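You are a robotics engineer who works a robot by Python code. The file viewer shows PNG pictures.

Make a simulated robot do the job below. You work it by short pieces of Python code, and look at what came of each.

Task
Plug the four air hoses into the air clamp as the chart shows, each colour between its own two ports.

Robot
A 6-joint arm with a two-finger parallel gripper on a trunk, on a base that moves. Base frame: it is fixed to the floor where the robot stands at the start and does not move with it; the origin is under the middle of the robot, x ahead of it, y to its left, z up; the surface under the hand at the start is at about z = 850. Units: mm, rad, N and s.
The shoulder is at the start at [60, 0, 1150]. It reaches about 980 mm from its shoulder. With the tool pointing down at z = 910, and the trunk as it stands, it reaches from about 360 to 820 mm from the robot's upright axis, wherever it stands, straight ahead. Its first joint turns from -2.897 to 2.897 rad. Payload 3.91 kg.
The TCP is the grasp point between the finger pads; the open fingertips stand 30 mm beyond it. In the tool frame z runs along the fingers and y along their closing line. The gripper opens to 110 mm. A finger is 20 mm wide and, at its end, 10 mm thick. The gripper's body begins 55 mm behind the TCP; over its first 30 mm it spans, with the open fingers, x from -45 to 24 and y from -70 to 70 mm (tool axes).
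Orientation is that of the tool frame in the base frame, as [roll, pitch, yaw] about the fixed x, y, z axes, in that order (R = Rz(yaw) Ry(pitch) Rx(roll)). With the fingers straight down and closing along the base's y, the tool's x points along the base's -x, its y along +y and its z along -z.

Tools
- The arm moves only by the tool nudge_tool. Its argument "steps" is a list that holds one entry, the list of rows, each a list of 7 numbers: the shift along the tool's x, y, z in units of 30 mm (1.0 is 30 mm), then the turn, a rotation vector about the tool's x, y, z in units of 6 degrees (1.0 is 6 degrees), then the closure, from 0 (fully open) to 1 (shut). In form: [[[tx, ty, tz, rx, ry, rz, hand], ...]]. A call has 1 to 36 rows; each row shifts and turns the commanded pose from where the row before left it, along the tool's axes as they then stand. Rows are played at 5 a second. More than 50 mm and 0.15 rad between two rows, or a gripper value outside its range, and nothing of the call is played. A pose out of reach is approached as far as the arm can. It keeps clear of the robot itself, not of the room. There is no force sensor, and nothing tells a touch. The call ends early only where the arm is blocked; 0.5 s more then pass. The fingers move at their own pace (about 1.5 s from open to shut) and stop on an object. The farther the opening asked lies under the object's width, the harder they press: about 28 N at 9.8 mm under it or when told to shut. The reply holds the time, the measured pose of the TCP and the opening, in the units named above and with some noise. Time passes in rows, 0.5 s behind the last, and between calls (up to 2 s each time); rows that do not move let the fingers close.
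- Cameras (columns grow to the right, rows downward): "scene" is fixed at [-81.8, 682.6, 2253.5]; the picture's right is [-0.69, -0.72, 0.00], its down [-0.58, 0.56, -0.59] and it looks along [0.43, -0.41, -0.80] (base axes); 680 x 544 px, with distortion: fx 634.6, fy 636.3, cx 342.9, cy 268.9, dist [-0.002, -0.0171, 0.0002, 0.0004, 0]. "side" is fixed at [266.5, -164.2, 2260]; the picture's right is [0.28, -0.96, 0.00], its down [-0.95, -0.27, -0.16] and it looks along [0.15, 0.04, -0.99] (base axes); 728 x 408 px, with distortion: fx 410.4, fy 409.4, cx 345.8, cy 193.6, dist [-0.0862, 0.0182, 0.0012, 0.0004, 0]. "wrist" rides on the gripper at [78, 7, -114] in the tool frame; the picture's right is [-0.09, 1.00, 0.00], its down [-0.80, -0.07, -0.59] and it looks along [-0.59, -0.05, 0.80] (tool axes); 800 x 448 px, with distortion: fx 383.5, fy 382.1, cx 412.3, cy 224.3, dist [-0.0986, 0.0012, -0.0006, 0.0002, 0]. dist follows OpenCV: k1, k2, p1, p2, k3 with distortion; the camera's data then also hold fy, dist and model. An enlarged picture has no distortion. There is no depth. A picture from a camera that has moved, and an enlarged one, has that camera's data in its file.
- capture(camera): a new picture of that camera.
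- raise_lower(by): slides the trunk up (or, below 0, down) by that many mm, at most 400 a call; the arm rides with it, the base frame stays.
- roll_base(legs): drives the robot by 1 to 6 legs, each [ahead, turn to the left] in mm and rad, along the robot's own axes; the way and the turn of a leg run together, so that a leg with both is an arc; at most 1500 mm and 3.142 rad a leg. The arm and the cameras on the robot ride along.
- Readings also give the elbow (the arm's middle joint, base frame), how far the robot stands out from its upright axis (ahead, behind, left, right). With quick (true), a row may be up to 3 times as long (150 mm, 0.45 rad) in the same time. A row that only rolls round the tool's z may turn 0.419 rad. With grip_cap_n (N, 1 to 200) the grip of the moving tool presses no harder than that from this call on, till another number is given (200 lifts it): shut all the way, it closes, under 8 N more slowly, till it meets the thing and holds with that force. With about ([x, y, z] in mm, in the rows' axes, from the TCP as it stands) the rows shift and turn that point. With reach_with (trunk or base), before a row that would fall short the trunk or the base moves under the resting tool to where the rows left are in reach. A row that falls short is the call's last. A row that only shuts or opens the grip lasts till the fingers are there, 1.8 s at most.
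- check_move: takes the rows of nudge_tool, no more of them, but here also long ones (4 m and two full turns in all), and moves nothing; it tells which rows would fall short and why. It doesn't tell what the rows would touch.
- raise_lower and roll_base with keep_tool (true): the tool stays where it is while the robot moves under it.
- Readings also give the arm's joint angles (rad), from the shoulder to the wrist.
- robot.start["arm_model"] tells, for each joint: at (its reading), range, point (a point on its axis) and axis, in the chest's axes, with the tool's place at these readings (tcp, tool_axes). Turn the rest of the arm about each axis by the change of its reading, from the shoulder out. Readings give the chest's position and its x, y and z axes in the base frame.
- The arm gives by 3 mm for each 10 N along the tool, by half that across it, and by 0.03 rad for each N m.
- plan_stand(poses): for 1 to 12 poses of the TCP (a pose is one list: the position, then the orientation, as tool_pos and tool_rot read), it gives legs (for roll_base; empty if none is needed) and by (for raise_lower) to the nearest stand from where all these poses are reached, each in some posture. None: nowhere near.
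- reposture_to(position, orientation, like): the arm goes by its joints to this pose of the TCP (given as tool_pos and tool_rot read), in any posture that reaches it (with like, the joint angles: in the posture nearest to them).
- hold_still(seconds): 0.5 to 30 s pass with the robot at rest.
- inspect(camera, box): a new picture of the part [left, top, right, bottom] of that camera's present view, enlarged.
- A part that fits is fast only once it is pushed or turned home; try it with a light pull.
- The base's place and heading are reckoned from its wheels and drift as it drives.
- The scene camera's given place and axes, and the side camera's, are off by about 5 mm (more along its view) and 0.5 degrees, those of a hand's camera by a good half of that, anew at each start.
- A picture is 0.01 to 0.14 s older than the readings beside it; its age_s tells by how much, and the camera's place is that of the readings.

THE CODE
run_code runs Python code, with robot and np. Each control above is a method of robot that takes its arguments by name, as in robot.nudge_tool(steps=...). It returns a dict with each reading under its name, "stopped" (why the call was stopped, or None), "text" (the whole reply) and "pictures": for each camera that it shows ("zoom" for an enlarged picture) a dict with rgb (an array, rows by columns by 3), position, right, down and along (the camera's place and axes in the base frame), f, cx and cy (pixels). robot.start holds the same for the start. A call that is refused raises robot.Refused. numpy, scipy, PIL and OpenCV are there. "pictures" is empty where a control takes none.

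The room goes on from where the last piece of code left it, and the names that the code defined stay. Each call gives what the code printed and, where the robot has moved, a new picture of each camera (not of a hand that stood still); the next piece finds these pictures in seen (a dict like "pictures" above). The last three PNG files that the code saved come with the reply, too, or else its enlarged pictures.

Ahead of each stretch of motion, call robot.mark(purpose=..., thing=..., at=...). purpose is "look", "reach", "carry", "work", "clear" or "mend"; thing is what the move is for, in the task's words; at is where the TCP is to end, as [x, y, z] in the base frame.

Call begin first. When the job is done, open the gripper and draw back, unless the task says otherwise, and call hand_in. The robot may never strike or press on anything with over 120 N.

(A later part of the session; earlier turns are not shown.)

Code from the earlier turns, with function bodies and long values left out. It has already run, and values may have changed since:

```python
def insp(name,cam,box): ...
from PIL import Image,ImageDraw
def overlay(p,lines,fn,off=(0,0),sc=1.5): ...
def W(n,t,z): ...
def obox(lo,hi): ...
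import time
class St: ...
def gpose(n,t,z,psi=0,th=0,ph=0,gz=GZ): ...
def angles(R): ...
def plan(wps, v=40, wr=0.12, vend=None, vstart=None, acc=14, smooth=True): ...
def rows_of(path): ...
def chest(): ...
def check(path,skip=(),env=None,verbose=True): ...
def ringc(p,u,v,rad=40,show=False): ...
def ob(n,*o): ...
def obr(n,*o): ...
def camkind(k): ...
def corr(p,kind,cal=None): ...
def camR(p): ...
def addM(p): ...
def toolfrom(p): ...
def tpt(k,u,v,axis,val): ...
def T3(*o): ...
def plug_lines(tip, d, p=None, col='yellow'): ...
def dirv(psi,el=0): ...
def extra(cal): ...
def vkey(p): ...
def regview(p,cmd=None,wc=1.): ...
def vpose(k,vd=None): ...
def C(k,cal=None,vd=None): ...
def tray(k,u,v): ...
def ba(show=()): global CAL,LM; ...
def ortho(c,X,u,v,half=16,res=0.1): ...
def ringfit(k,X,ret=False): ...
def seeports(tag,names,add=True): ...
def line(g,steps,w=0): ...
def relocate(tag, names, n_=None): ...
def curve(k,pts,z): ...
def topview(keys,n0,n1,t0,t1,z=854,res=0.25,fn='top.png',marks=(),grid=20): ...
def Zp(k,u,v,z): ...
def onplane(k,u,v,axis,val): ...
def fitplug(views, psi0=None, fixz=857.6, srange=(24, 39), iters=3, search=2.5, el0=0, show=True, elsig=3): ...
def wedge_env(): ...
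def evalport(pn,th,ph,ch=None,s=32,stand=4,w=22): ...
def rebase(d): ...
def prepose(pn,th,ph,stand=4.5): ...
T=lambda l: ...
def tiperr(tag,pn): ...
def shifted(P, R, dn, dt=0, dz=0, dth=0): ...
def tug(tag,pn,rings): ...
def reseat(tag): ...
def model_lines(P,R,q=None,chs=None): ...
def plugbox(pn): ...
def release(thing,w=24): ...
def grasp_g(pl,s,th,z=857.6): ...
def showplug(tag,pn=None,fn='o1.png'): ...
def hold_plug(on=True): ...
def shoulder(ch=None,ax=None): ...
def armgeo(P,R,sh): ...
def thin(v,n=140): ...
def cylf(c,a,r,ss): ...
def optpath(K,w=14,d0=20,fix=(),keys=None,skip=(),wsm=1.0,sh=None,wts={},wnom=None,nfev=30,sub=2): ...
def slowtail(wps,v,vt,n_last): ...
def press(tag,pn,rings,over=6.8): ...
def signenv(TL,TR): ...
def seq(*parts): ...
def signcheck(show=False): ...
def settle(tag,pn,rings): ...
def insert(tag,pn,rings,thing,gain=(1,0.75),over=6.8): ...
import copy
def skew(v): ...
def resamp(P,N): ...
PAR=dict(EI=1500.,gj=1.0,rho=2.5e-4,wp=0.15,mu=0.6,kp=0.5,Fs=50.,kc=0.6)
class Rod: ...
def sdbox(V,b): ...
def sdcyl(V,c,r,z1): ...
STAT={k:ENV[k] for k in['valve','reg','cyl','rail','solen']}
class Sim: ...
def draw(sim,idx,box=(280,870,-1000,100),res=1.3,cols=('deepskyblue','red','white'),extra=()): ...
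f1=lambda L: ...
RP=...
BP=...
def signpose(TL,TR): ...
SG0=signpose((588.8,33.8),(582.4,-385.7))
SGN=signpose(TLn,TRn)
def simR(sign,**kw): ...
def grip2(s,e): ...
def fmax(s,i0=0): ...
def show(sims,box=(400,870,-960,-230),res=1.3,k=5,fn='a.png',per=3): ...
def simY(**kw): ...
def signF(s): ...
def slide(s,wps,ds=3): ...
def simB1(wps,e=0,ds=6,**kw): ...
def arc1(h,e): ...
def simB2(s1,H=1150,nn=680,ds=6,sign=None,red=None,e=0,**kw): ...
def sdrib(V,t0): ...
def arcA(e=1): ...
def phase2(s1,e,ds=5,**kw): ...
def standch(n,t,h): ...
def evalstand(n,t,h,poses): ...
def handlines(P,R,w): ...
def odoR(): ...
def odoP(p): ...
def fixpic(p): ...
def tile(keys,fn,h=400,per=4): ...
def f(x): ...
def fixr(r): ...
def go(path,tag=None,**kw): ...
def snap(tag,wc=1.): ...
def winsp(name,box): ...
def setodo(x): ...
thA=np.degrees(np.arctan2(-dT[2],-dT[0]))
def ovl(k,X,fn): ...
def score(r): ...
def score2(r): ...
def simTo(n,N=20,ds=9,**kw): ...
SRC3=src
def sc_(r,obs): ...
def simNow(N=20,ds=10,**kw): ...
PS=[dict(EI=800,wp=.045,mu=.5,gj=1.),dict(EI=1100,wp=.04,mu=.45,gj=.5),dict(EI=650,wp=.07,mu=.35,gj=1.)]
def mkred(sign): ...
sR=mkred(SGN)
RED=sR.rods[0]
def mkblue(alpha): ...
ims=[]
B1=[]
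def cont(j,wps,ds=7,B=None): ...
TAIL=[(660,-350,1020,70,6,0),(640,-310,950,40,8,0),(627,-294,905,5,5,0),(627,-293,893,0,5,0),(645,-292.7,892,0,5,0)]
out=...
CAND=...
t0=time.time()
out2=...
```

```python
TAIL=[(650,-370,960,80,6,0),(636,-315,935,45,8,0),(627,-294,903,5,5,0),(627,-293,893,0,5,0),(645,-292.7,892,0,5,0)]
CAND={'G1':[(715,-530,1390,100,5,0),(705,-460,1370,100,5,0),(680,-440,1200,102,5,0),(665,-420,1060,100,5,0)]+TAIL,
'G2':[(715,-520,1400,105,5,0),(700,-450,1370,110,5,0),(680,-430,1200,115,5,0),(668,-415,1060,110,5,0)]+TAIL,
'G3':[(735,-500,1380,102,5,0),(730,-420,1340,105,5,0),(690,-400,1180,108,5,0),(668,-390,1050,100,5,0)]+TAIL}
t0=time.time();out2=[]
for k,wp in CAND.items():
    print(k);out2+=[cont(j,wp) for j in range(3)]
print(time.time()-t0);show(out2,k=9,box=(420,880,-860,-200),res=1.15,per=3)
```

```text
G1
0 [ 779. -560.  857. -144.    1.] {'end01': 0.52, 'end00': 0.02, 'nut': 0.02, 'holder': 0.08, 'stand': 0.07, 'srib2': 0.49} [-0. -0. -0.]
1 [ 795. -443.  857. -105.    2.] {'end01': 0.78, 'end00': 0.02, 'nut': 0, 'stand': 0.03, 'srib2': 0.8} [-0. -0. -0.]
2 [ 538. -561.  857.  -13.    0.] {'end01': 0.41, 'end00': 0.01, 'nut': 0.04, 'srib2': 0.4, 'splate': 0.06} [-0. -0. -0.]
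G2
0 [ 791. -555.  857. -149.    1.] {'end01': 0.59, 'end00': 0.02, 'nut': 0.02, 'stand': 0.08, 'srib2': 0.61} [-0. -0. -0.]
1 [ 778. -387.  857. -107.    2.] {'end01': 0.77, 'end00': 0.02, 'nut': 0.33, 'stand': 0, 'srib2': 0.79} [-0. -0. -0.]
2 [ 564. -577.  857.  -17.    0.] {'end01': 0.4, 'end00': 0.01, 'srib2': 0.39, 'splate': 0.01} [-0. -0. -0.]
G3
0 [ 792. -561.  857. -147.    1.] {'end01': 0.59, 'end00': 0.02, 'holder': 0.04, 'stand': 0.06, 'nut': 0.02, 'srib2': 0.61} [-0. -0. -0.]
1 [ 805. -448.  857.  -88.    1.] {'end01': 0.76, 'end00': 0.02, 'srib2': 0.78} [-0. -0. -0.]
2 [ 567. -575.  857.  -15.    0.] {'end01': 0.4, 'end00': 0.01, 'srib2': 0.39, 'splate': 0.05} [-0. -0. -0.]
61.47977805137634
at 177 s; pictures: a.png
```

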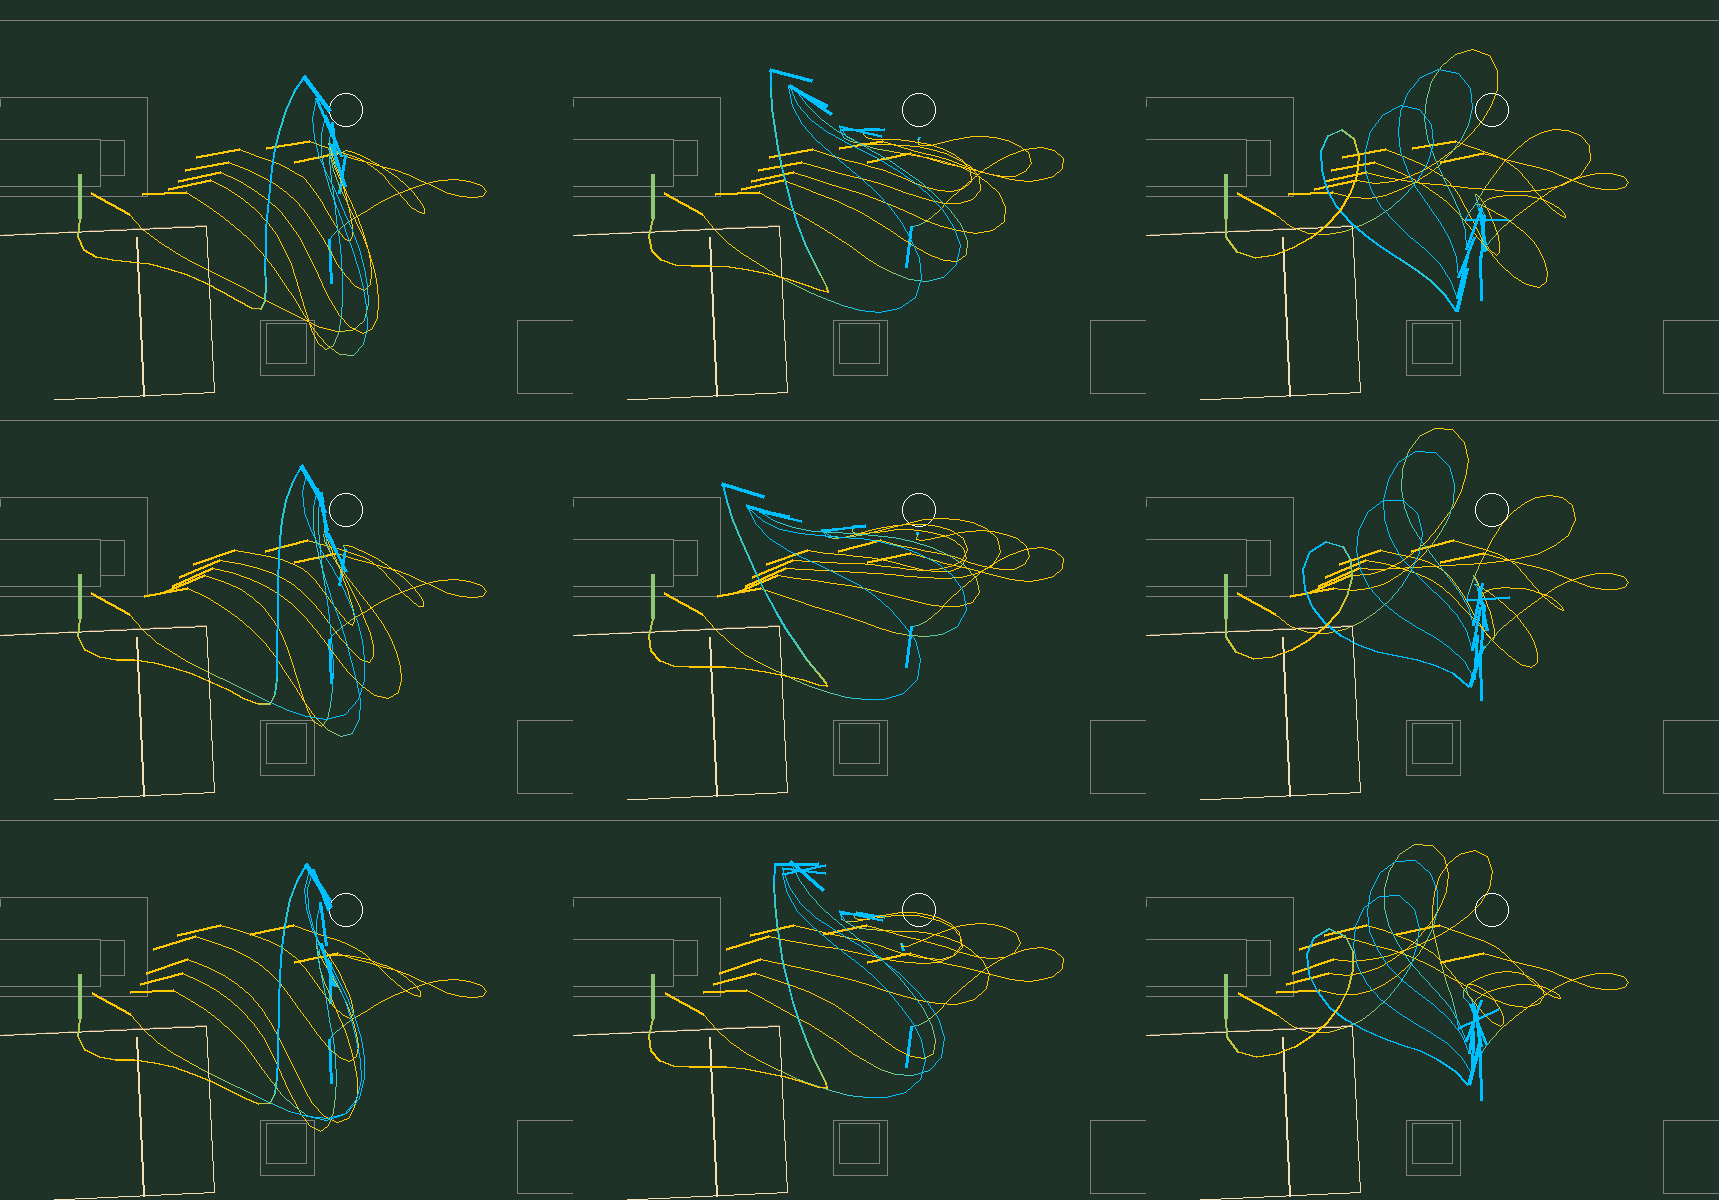

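```python
gO=prepose('OPEN',thA,0,5);robot.mark(purpose="carry",thing="blue hose",at=gpose(*gO)[0].round().tolist())
pth=plan([(700,-550,1360,104,5,0,0),(698,-505,1392,107,5,2,0)],v=22,wr=.1,vend=5);check(pth);cm=robot.check_move(steps=[rows_of(pth)])['text'];print(cm)
if cm.startswith('every'):
    go(pth);SEG3=pth
    insp('v1c','scene',[350,0,530,200]);insp('v2c','side',[430,75,600,215]);tile(['v1c','v2c'],'a.png',per=2)
```

```text
7 rows [((242.9, 0), ('plug', 'sign')), ((249.3, 0), ('finger', 'sign')), ((302.0, 0), ('body', 'sign')), ((321.1, 6), ('plug', 'chart')), ((332.7, 6), ('finger', 'chart')), ((337.9, 0), ('plug', 'rib2')), ((347.4, 0), ('finger', 'rib2'))] q end [-0.11, 0.59, 0.0, 0.64, -0.07, 1.85, -1.97]
every row is in reach
t 178.7 cmd [ 698. -505. 1392.  107.    5.    2.] meas [ 699.4 -507.4 1392.5  107.1    4.8    2.1] w 12.5 chest [  98.6 -421.  1149.4] q [  -6.   34.    0.   36.   -4.  106. -113.]
a.png cell 728 545
at 179 s; pictures: scene, wrist, side, a.png
```

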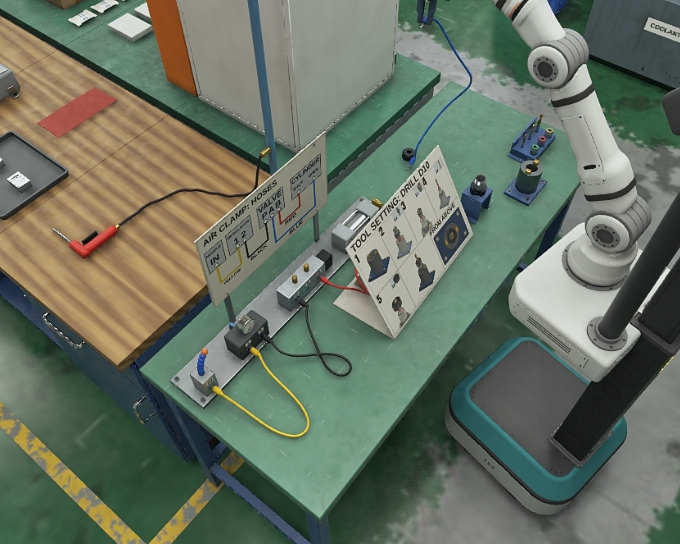

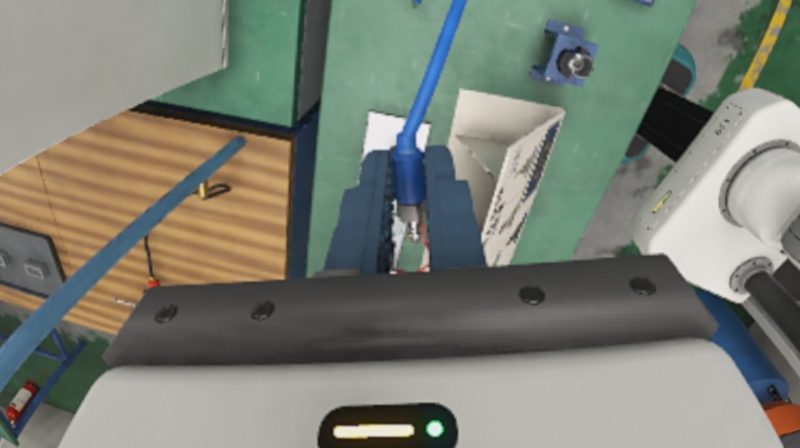

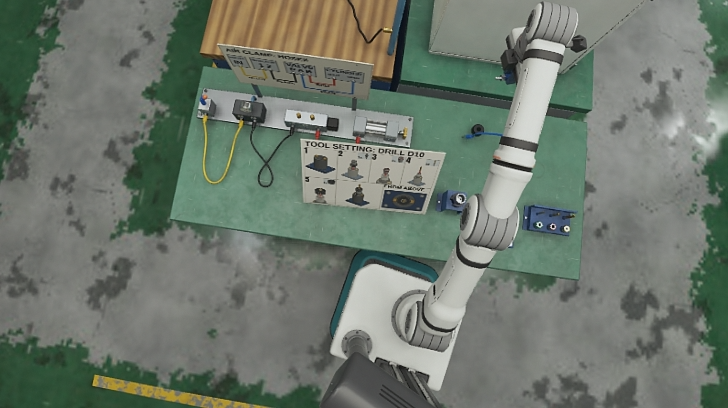

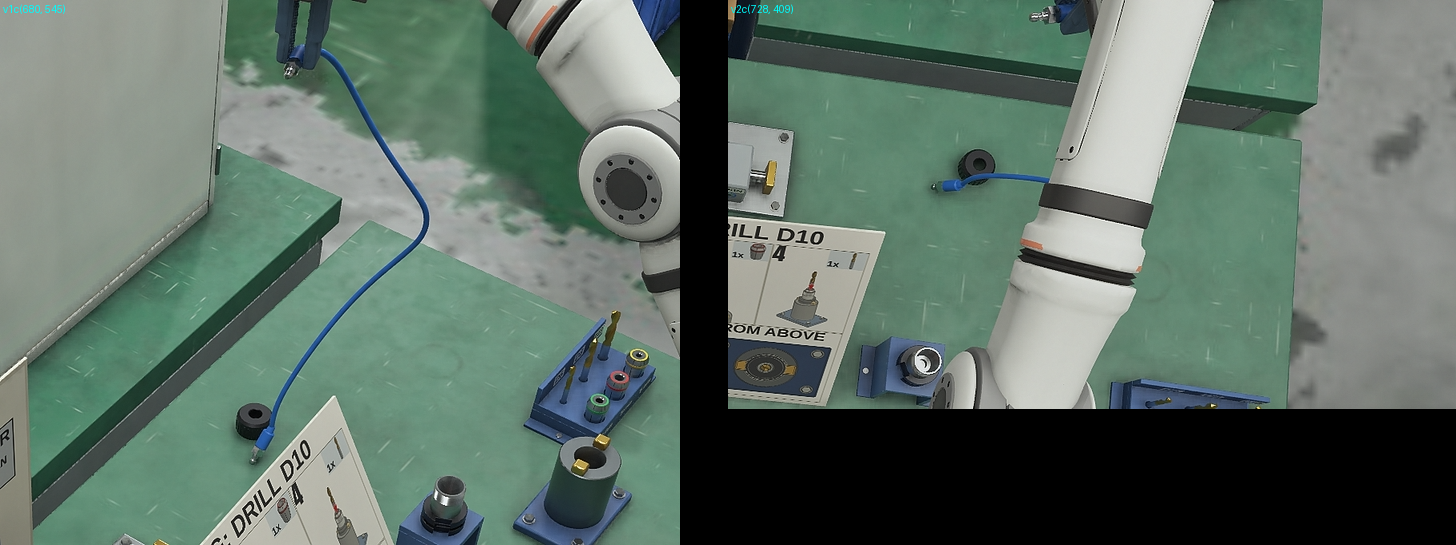

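```python
insp('v3','scene',[392,138,432,170]);insp('v4','side',[455,115,499,147]);tile(['v3','v4'],'a.png',per=2)
topview(['k5','v4','k4','v3'],710,800,-650,-550,z=874,res=0.25,fn='b.png',grid=20)
```

```text
a.png cell 728 545
at 179 s; pictures: a.png, b.png
```

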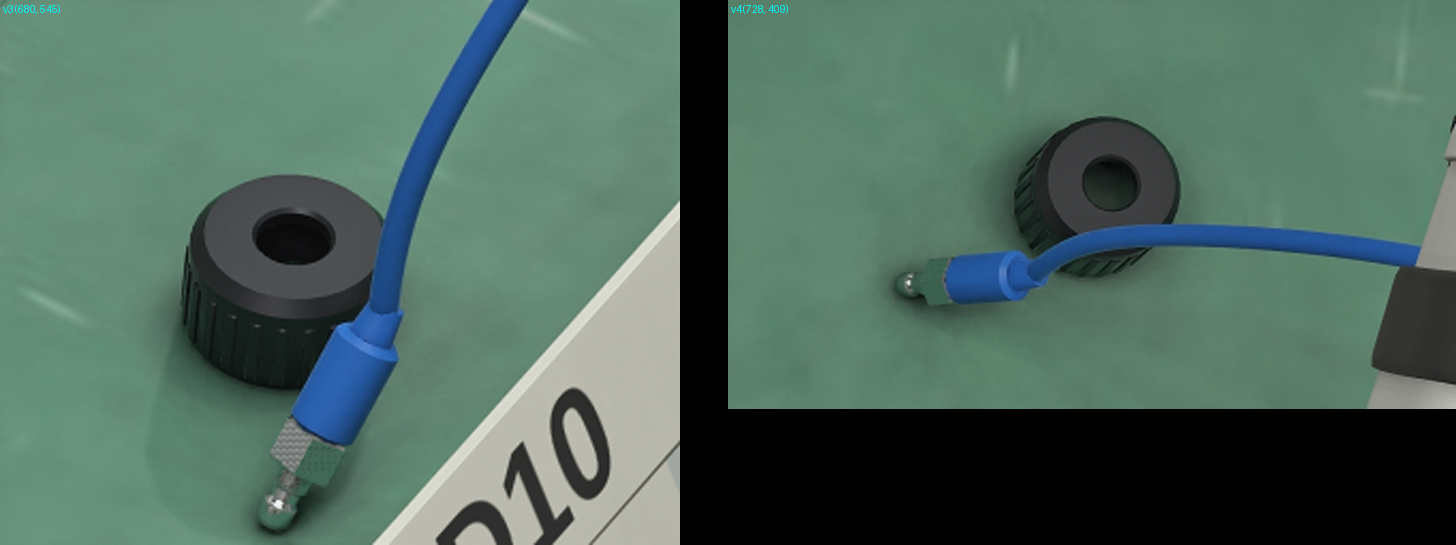

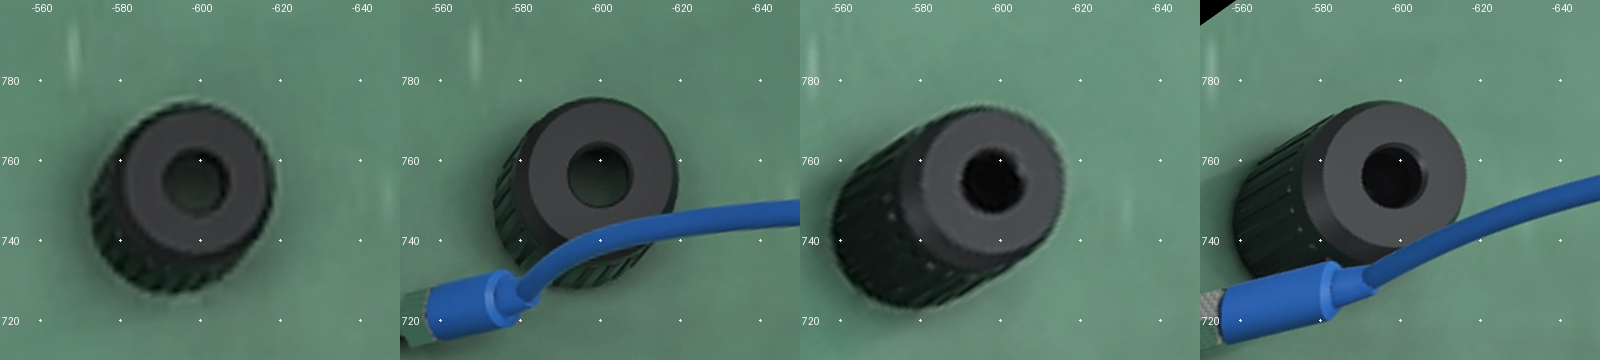

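```python
tb=T3(('v3',276,512),('v4',179,285));bk=T3(('v3',384,310),('v4',308,275));print(tb,bk)
o5=np.array([(326,54),(350,88),(380,138),(410,180),(426,215),(415,245),(370,283),(330,323),(295,370),(277,405),(273,425)],float)
o6=np.array([(320,180),(290,178),(262,175),(245,178),(233,184)],float)
d_=tb[0]-bk[0];hd=np.degrees(np.arctan2(d_[1],d_[0]));el=np.degrees(np.arcsin(-d_[2]/np.linalg.norm(d_)));gG=bk[0]+16*d_/np.linalg.norm(d_);print(hd,el,gG)
PS=[dict(EI=800,wp=.045,mu=.5,gj=1.),dict(EI=1100,wp=.04,mu=.45,gj=.5),dict(EI=850,wp=.045,mu=.8,gj=.6)]
B2=[]
for j in range(3):
    s=cont(min(j,1) if j<2 else 0,[(700,-550,1360,104,5,0),(698,-505,1392,107,5,2)]);PAR.update(PS[j]);r=s.rods[0];print(' free',r.X()[:2].round().tolist(),sc_(r,(('v1c',o5,.9),('v2c',o6,1.1))))
    keep=(r.ge,r.off,);g1=r.grip(0);r.off=np.diag([-1.,-1,1]);g1[4]=-r.plug(0)[4];h1=g1[3]+((hd-g1[3]+180)%360-180);s.move(r,g1,[(*gG,h1,el,0)],ds=4);print(' held',sc_(r,(('v1c',o5,.9),('v2c',o6,1.1))));r.fix.pop(0);r.r[:2]=[3.3,7];r.ge,r.off=keep;s.vel=None;s.settle(12);s.rec();print(' let go',r.X()[:2].round().tolist(),sc_(r,(('v1c',o5,.9),('v2c',o6,1.1))));B2.append(s)
ovl('v1c',B2[0].rods[0].X(),'b.png')
```

```text
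(array([ 725.8, -551.5,  852.3]), array([0.2, 0.2])) (array([ 721.1, -577. ,  890.3]), array([0.4, 0.4]))
79.66993969365232 55.626227872347485 [ 722.7 -568.1  877.1]
0 [ 690. -583.  865. -176.  -27.] {'end01': 0.02, 'end00': 0.02} [0. 0. 0.]
 free [[659.0, -585.0, 850.0], [704.0, -582.0, 873.0]] 11.096915608715037
 held 4.624297431472853
 let go [[721.0, -551.0, 848.0], [754.0, -569.0, 882.0]] 18.793457373178082
1 [ 722. -558.  888.  -19.  -90.] {'end01': 0.02, 'end00': 0.02} [0. 0. 0.]
 free [[723.0, -558.0, 854.0], [722.0, -558.0, 904.0]] 25.883783822613612
 held 21.751554407091387
 let go [[724.0, -558.0, 854.0], [724.0, -557.0, 904.0]] 25.400806151473233
0 [ 690. -583.  865. -176.  -27.] {'end01': 0.02, 'end00': 0.02} [0. 0. 0.]
 free [[659.0, -585.0, 850.0], [704.0, -582.0, 873.0]] 11.096915608715037
 held 10.34420081554466
 let go [[723.0, -554.0, 846.0], [739.0, -551.0, 893.0]] 20.711828462218293
at 179 s; pictures: b.png
```

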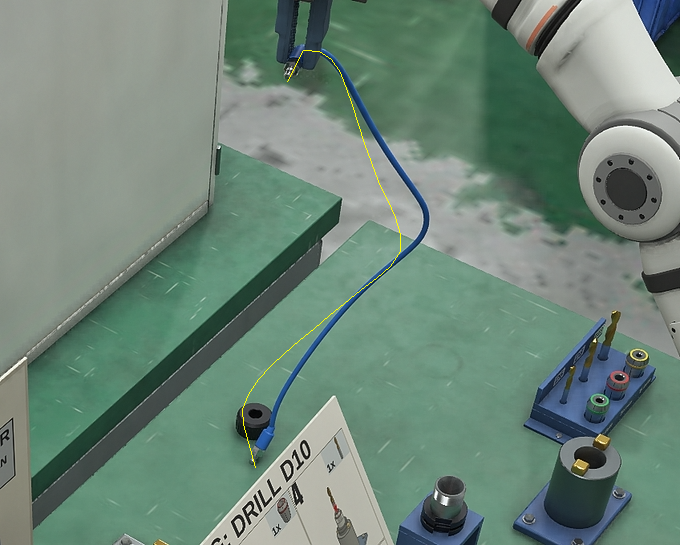

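```python
PS=[dict(EI=800,wp=.045,mu=.5,gj=1.,kp=2.),dict(EI=850,wp=.045,mu=.8,gj=.6,kp=.3),dict(EI=800,wp=.04,mu=.45,gj=1.,kp=10.)]
B3=[]
for j in range(3):
    PAR.update(PS[j]);s=copy.deepcopy(B2[0]);r=s.rods[0];keep=(r.ge,r.off);g1=r.grip(0);r.off=np.diag([-1.,-1,1]);g1[4]=-r.plug(0)[4];h1=g1[3]+((hd-g1[3]+180)%360-180)
    s.move(r,g1,[(gG[0],gG[1],gG[2]+1,h1,el,0)],ds=4);s.settle(4);r.fix.pop(0);r.r[:2]=[3.3,7];r.ge,r.off=keep;s.vel=None;s.settle(3);s.rec();print(' let go',r.X()[:2].round().tolist(),sc_(r,(('v1c',o5,.9),('v2c',o6,1.1))));B3.append(s)
TAIL=[(652,-370,965,85,6,0),(636,-315,935,45,8,0),(627,-294,903,5,5,0),(627,-293,893,0,5,0),(645,-292.7,892,0,5,0)]
CAND={'H1':[(695,-440,1370,110,5,0),(680,-425,1200,113,5,0),(668,-410,1060,108,5,0)]+TAIL,
'H2':[(690,-470,1300,112,5,0),(675,-445,1160,115,5,0),(665,-420,1040,110,5,0)]+TAIL,
'H3':[(700,-420,1375,108,5,0),(695,-385,1290,108,5,0),(675,-385,1100,105,5,0)]+TAIL}
t0=time.time();out2=[]
for k,wp in CAND.items():
    print(k);out2+=[cont(j,wp,B=B3) for j in range(3)]
print(time.time()-t0);show(out2,k=9,box=(420,880,-860,-200),res=1.15,per=3)
```

```text
let go [[725.0, -554.0, 846.0], [740.0, -558.0, 893.0]] 14.320576250566708
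 let go [[724.0, -554.0, 846.0], [731.0, -554.0, 895.0]] 16.8900161617177
 let go [[728.0, -556.0, 846.0], [739.0, -565.0, 894.0]] 14.121747211688351
H1
0 [ 824. -490.  857.  -23.   -1.] {'end01': 0.58, 'end00': 0.01, 'srib2': 0.6} [-0. -0. -0.]
1 [ 782. -508.  857. -115.    1.] {'end01': 0.64, 'end00': 0.01, 'stand': 0.18, 'srib2': 0.65} [-0. -0. -0.]
2 [ 908. -540.  810.  -26.  -50.] {'end01': 0.51, 'end00': 0.02, 'nut': 0.08, 'srib2': 0.49} [-0. -0. -0.]
H2
0 [ 814. -461.  857.  -19.   -1.] {'end01': 0.58, 'end00': 0.01, 'stand': 0.01, 'srib2': 0.61} [-0. -0. -0.]
1 [ 782. -515.  857. -115.    1.] {'end01': 0.65, 'end00': 0.01, 'stand': 0.08, 'srib2': 0.66} [-0. -0. -0.]
2 [ 827. -454.  859.  -13.   -9.] {'end01': 0.57, 'end00': 0.02, 'srib2': 0.59} [-0. -0. -0.]
H3
0 [ 821. -531.  857.  -33.   -1.] {'end01': 0.59, 'end00': 0.01, 'holder': 0.01, 'stand': 0.07, 'srib2': 0.61} [-0. -0. -0.]
1 [ 745. -526.  857. -115.    1.] {'end01': 0.49, 'end00': 0.01, 'holder': 0.13, 'srib2': 0.55, 'stand': 0.01} [-0. -0. -0.]
2 [ 832. -554.  859.  -34.   -7.] {'end01': 0.58, 'end00': 0.02, 'stand': 0.03, 'srib2': 0.6} [-0. -0. -0.]
64.24132037162781
at 179 s; pictures: a.png
```

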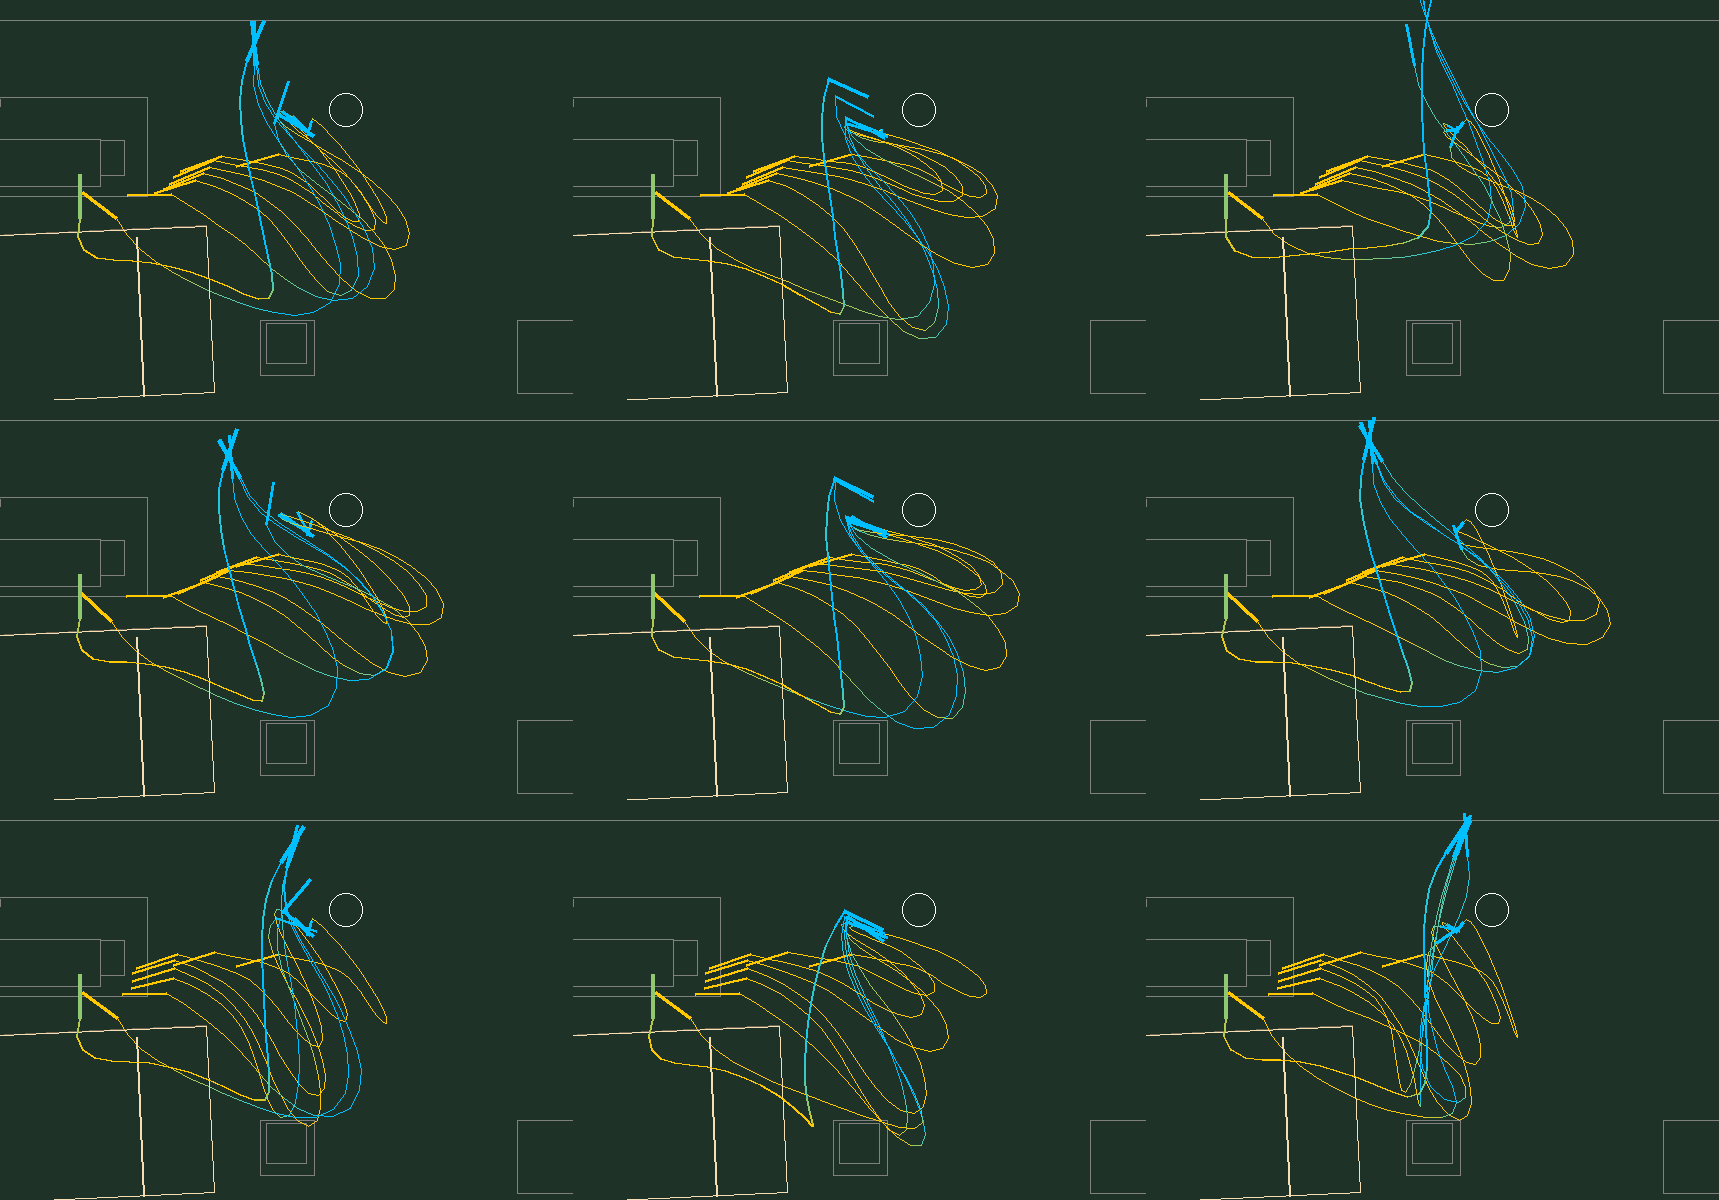

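```python
WP=[(692,-475,1300,114,5,0,0),(682,-450,1160,119,5,0,0),(678,-422,1040,115,6,-2,0),(662,-372,968,90,8,-3,0),(638,-318,937,48,10,0,0),(628,-295,903,6,6,0,0),(*gO,0)]
pth=plan(WP,v=26,wr=.11);check(pth,skip=[('plug','cyl')])
pth=plan(WP[:2],v=26,wr=.1,vend=12);go(pth)
insp('v1d','scene',[350,40,530,210]);insp('v2d','side',[420,85,590,215]);tile(['v1d','v2d'],'a.png',per=2)
```

```text
35 rows [((-2.0, 28), ('cam', 'sign')), ((12.5, 25), ('finger', 'cyl')), ((24.0, 33), ('plug', 'rodend')), ((24.5, 34), ('plug', 'rail')), ((25.0, 34), ('fore', 'sign')), ((25.5, 26), ('finger', 'rodend')), ((30.2, 34), ('wrist', 'sign'))] q end [-0.45, 0.82, 0.0, 1.68, 0.04, 0.73, 0.24]
t 182.0 cmd [ 682. -450. 1160.  119.    5.   -0.] meas [ 684.9 -452.  1160.2  119.     5.     0.3] w 12.5 chest [  98.6 -420.9 1149.5] q [ -12.   27.    0.   84.   -5.   66. -116.]
a.png cell 728 545
at 183 s; pictures: scene, wrist, side, a.png
```

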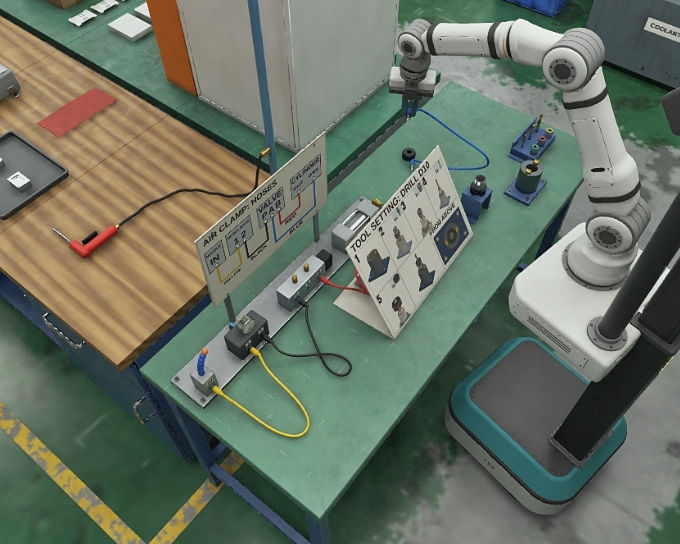

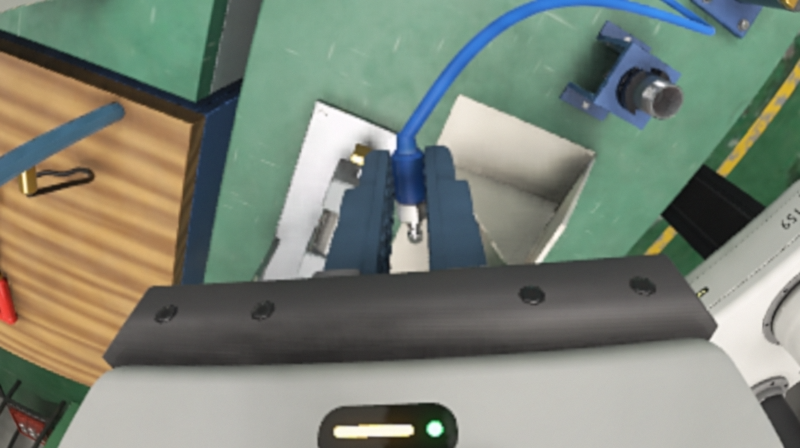

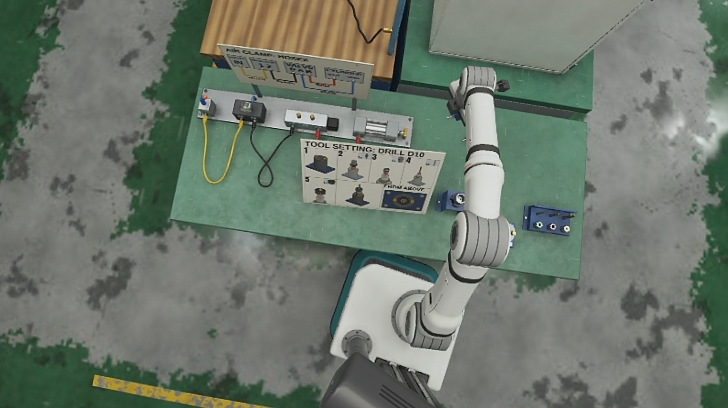

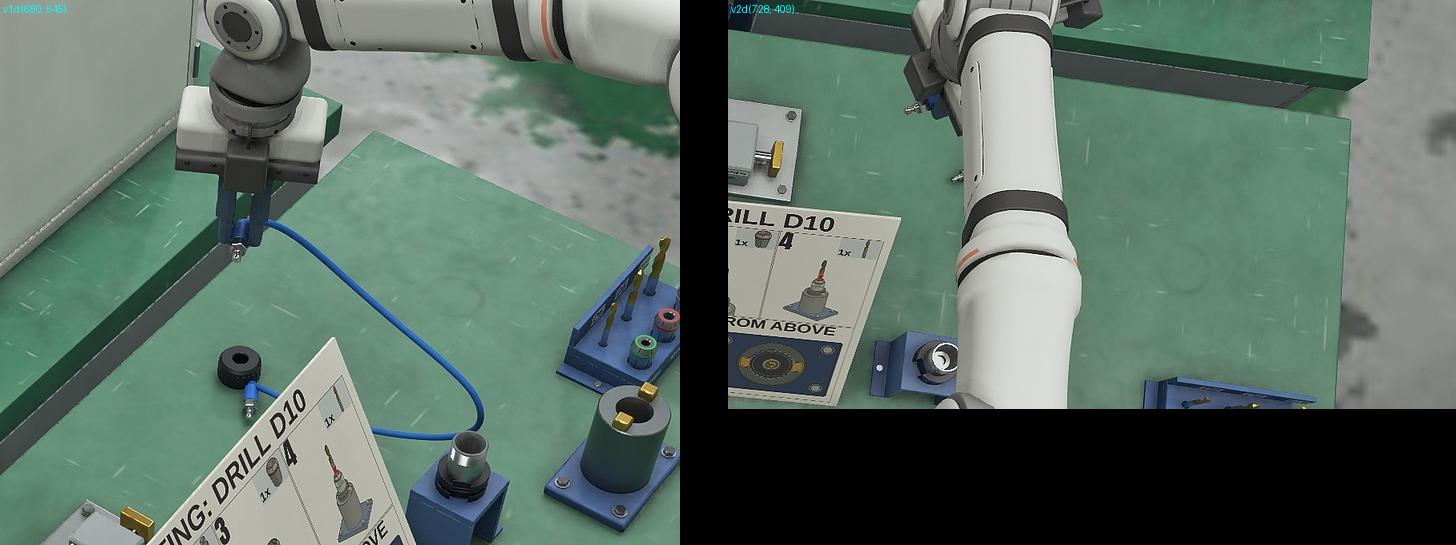

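```python
snap('j6');insp('v3','scene',[392,138,440,176]);insp('v4','side',[450,120,494,152]);winsp('j6c',[540,0,760,130]);insp('v5','scene',[430,130,510,194]);tile(['v3','v4','j6c','v5'],'a.png',per=2)
```

```text
cam-derived [ 685.8 -452.1 1159.9  119.1    5.     0.4] fused [ 684.2 -451.3 1160.   119.1    5.     0.2]
a.png cell 800 545
at 183 s; pictures: a.png
```

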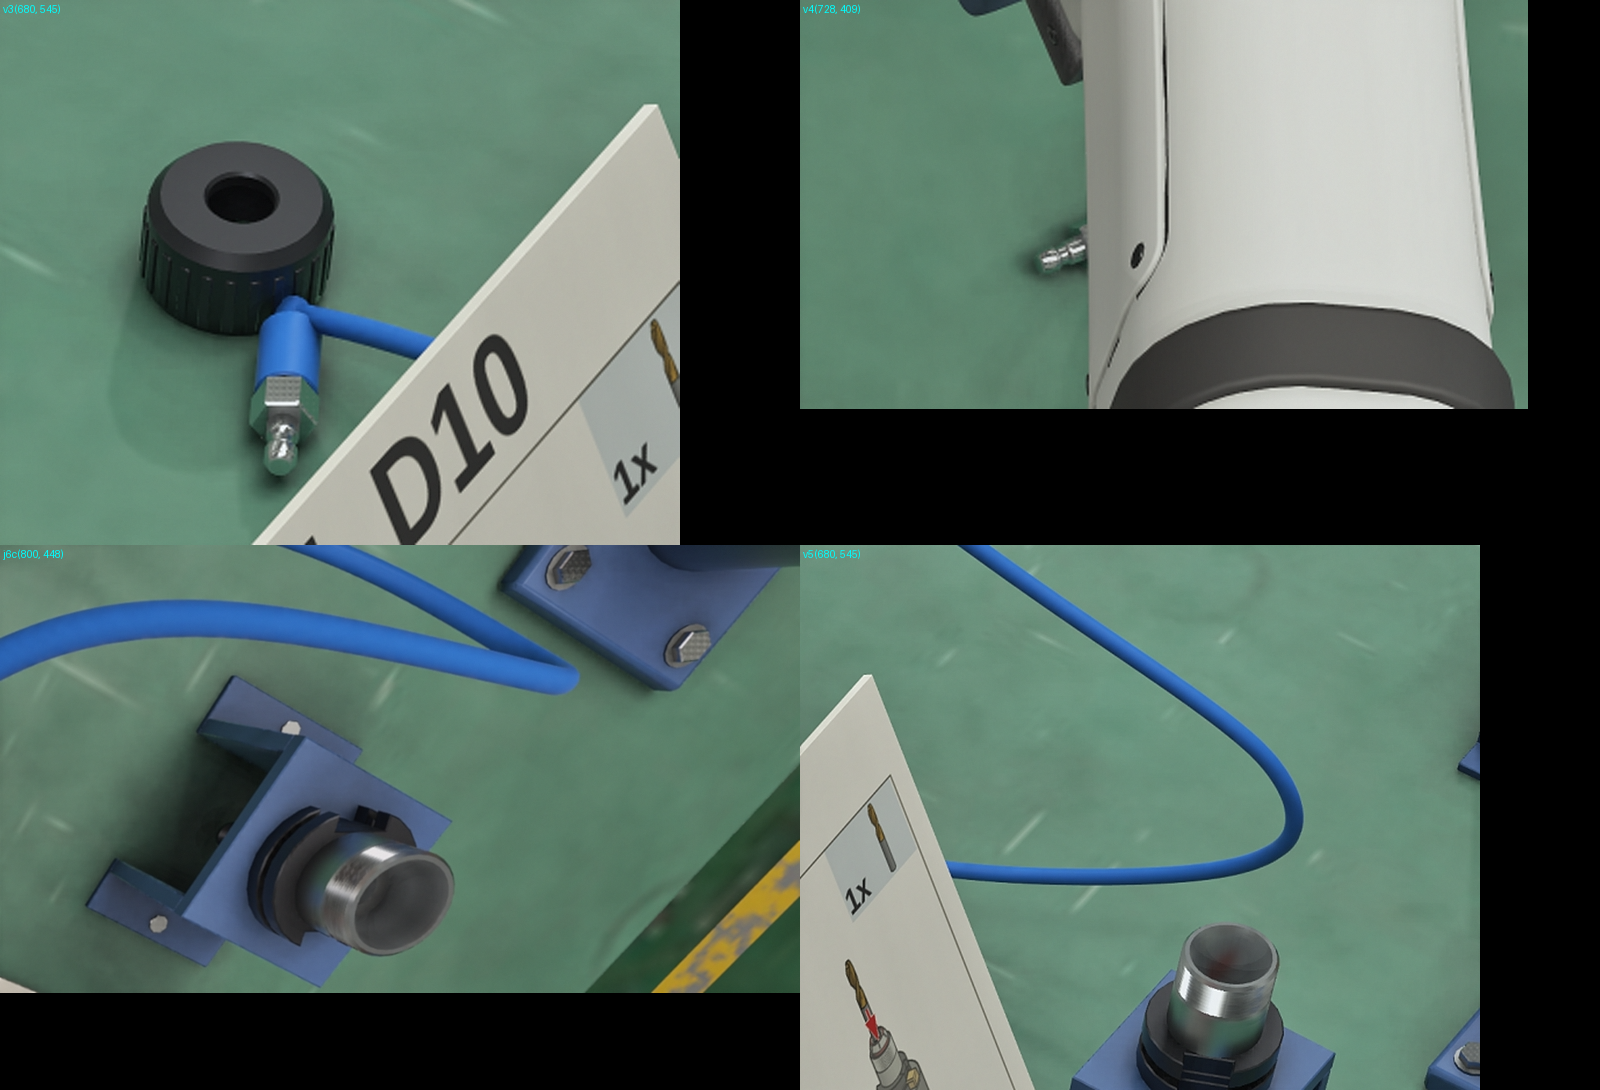

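```python
tb=Zp('v3',279,460,856.5);bk=Zp('v3',294,305,857.5);print('nut',Zp('v3',242,197,874),'tip',tb,Zp('v4',238,262,856.5),'back',bk,'apex',T3(('v5',493,265),('j6c',567,135)))
o7=np.array([(268,226),(300,243),(350,287),(410,340),(462,382),(480,410),(470,432),(430,437),(375,431),(282,393),(256,386)],float)
o8=np.array([(410,135),(440,85),(480,42),(530,10),(580,2),(640,10),(712,30),(690,17),(665,0)],float)
d_=tb-bk;hd=np.degrees(np.arctan2(d_[1],d_[0]));gG=bk+16*d_/np.linalg.norm(d_);print(hd,gG)
PS=[dict(EI=800,wp=.045,mu=.5,gj=1.,kp=.1),dict(EI=850,wp=.045,mu=.8,gj=.6,kp=.1),dict(EI=700,wp=.045,mu=.6,gj=1.6,kp=.1)]
src=SRC3.replace("np.array([753,-598.]),19,874","NUT,21,874");_d={};exec(src,globals(),_d);Sim.step=_d['step'];NUT=np.array([756,-599.])
B4=[]
for j in range(3):
    s=cont(j,[c[:6] for c in WP[:2]],B=B3);r=s.rods[0];keep=(r.ge,r.off);g1=r.grip(0);r.off=np.diag([-1.,-1,1]);g1[4]=-r.plug(0)[4];h1=g1[3]+((hd-g1[3]+180)%360-180)
    s.move(r,g1,[(gG[0]-2,gG[1]+1,857.5,h1,0,0)],ds=4);s.settle(8);print(' held',sc_(r,(('v1d',o7,.85),('j6',o8,.7))),s.F['end00'].round(3));r.fix.pop(0);r.r[:2]=[3.3,7];r.ge,r.off=keep;s.vel=None;s.settle(6);s.rec();X=r.X();print(' let go',X[:2].round().tolist(),X[X[:,0].argmin()].round(),sc_(r,(('v1d',o7,.85),('j6',o8,.7))));B4.append(s)
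ovl('v1d',B4[0].rods[0].X(),'b.png')
```

```text
nut [ 756.1 -598.6  874. ] tip [ 712.4 -551.6  856.5] [ 711.8 -550.2  856.5] back [ 736.4 -592.6  857.5] apex (array([ 493.1, -592. ,  995.2]), array([0.8, 0.8]))
120.38664128638749 [ 728.3 -578.8  857.2]
0 [ 765. -544.  857. -139.    2.] {'end01': 0.04, 'end00': 0.01} [0. 0. 0.]
 held 19.4746898071388 [ 0.1  0.  -0.1]
 let go [[744.0, -572.0, 858.0], [789.0, -548.0, 857.0]] [ 548. -629.  973.] 30.451057097214843
1 [ 742. -534.  857. -123.    2.] {'end01': 0.04, 'end00': 0.01} [0. 0. 0.]
 held 53.969353960697866 [ 0.   0.  -0.1]
 let go [[697.0, -590.0, 859.0], [742.0, -569.0, 856.0]] [ 552. -682. 1025.] 55.35019165525116
2 [ 760. -564.  857. -168.    1.] {'end01': 0.05, 'end00': 0.02} [0. 0. 0.]
 held 14.265002987509353 [ 0.1 -0.  -0.1]
 let go [[707.0, -549.0, 859.0], [735.0, -590.0, 856.0]] [ 497. -557.  981.] 14.273945087637587
at 183 s; pictures: b.png
```

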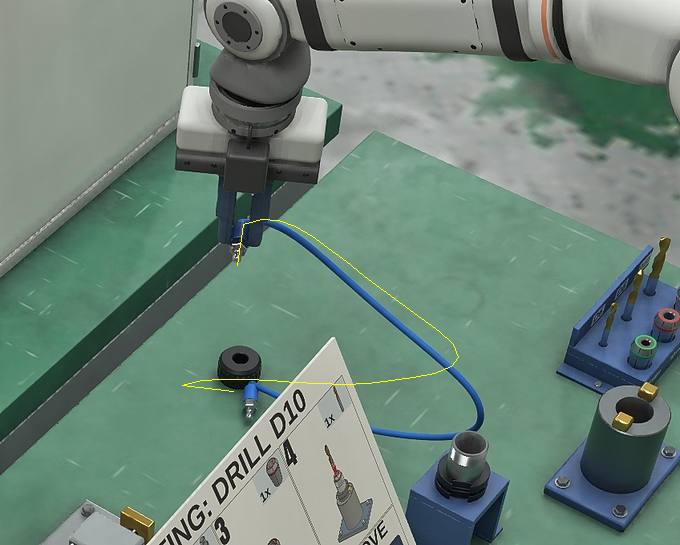

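```python
base=B4[2];PS=[dict(EI=700,wp=.045,mu=.6,gj=1.6,kp=.1),dict(EI=800,wp=.045,mu=.6,gj=1.0,kp=.1),dict(EI=800,wp=.045,mu=.9,gj=.7,kp=.1)];B5=[]
for j in range(3):
    PAR.update(PS[j]);s=copy.deepcopy(base);s.settle(10);s.rec();X=s.rods[0].X();print(X[:2].round().tolist(),X[X[:,0].argmin()].round(),sc_(s.rods[0],(('v1d',o7,.85),('j6',o8,.7))),s.F.get('nut'));B5.append(s)
TAIL=[(655,-372,950,92,8,0),(638,-318,930,48,10,0),(627,-294,903,5,5,0),(627,-293,893,0,5,0),(645,-292.7,892,0,5,0)]
CAND={'I1':[(690,-455,1050,122,5,0),(685,-430,970,118,5,0)]+TAIL,
'I2':[(715,-470,1080,128,5,0),(715,-445,980,125,5,0),(685,-400,955,110,5,0)]+TAIL,
'I3':[(730,-430,1120,125,5,0),(730,-390,1020,122,5,0),(690,-370,965,110,5,0)]+TAIL[1:]}
t0=time.time();out2=[]
for k,wp in CAND.items():
    print(k);out2+=[cont(j,wp,B=B5,ds=5) for j in range(3)]
print(time.time()-t0);show(out2,k=9,box=(420,880,-860,-200),res=1.15,per=3)
```

```text
[[707.0, -549.0, 859.0], [735.0, -590.0, 856.0]] [ 497. -557.  981.] 14.258156759522386 [ 0.1 -0.  -0. ]
[[707.0, -549.0, 859.0], [735.0, -590.0, 856.0]] [ 500. -599.  999.] 14.057868025721287 [ 0.1 -0.  -0. ]
[[707.0, -549.0, 859.0], [735.0, -590.0, 856.0]] [ 501. -603. 1001.] 14.366897949078576 [ 0.1 -0.  -0. ]
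I1
0 [ 789. -551.  857.  134.    0.] {'end01': 0.56, 'end00': 0.06, 'holder': 0.01, 'nut': 0.09, 'stand': 0.22, 'srib2': 0.56} [-0. -0. -0.]
1 [ 793. -550.  857.  122.    0.] {'end01': 0.62, 'end00': 0.06, 'nut': 0.09, 'stand': 0.33, 'srib2': 0.63} [-0. -0. -0.]
2 [ 728. -576.  857.   98.    1.] {'end01': 0.5, 'end00': 0.06, 'nut': 0.2, 'stand': 1.41, 'holder': 0.22, 'srib2': 0.5} [-0. -0. -0.]
I2
0 [ 790. -554.  857.  133.    0.] {'end01': 0.56, 'end00': 0.06, 'holder': 0, 'nut': 0.09, 'stand': 0.26, 'srib2': 0.56} [-0. -0. -0.]
1 [ 781. -466.  857.  147.    1.] {'end01': 0.61, 'end00': 0.06, 'nut': 0.09, 'stand': 0.01, 'srib2': 0.62} [-0. -0. -0.]
2 [ 779. -520.  857.  147.    1.] {'end01': 0.67, 'end00': 0.06, 'nut': 0.11, 'stand': 0.06, 'srib2': 0.68} [-0.  0. -0.]
I3
0 [ 742. -551.  857.  -98.    2.] {'end01': 0.55, 'end00': 0.06, 'holder': 0, 'nut': 0.07, 'stand': 0.44, 'splate': 0.14, 'sboard': 0.36, 'srib2': 0.66} [-1. -0. -0.]
1 [ 728. -575.  857.   78.    2.] {'end01': 0.49, 'end00': 0.06, 'nut': 0.13, 'holder': 0.37, 'stand': 0.17, 'srib2': 0.44} [-0. -0. -0.]
2 [ 727. -576.  857.  120.    0.] {'end01': 0.47, 'end00': 0.06, 'nut': 0.14, 'holder': 0.18, 'stand': 0.17, 'srib2': 0.44} [-0. -0. -0.]
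54.93169927597046
at 183 s; pictures: a.png
```

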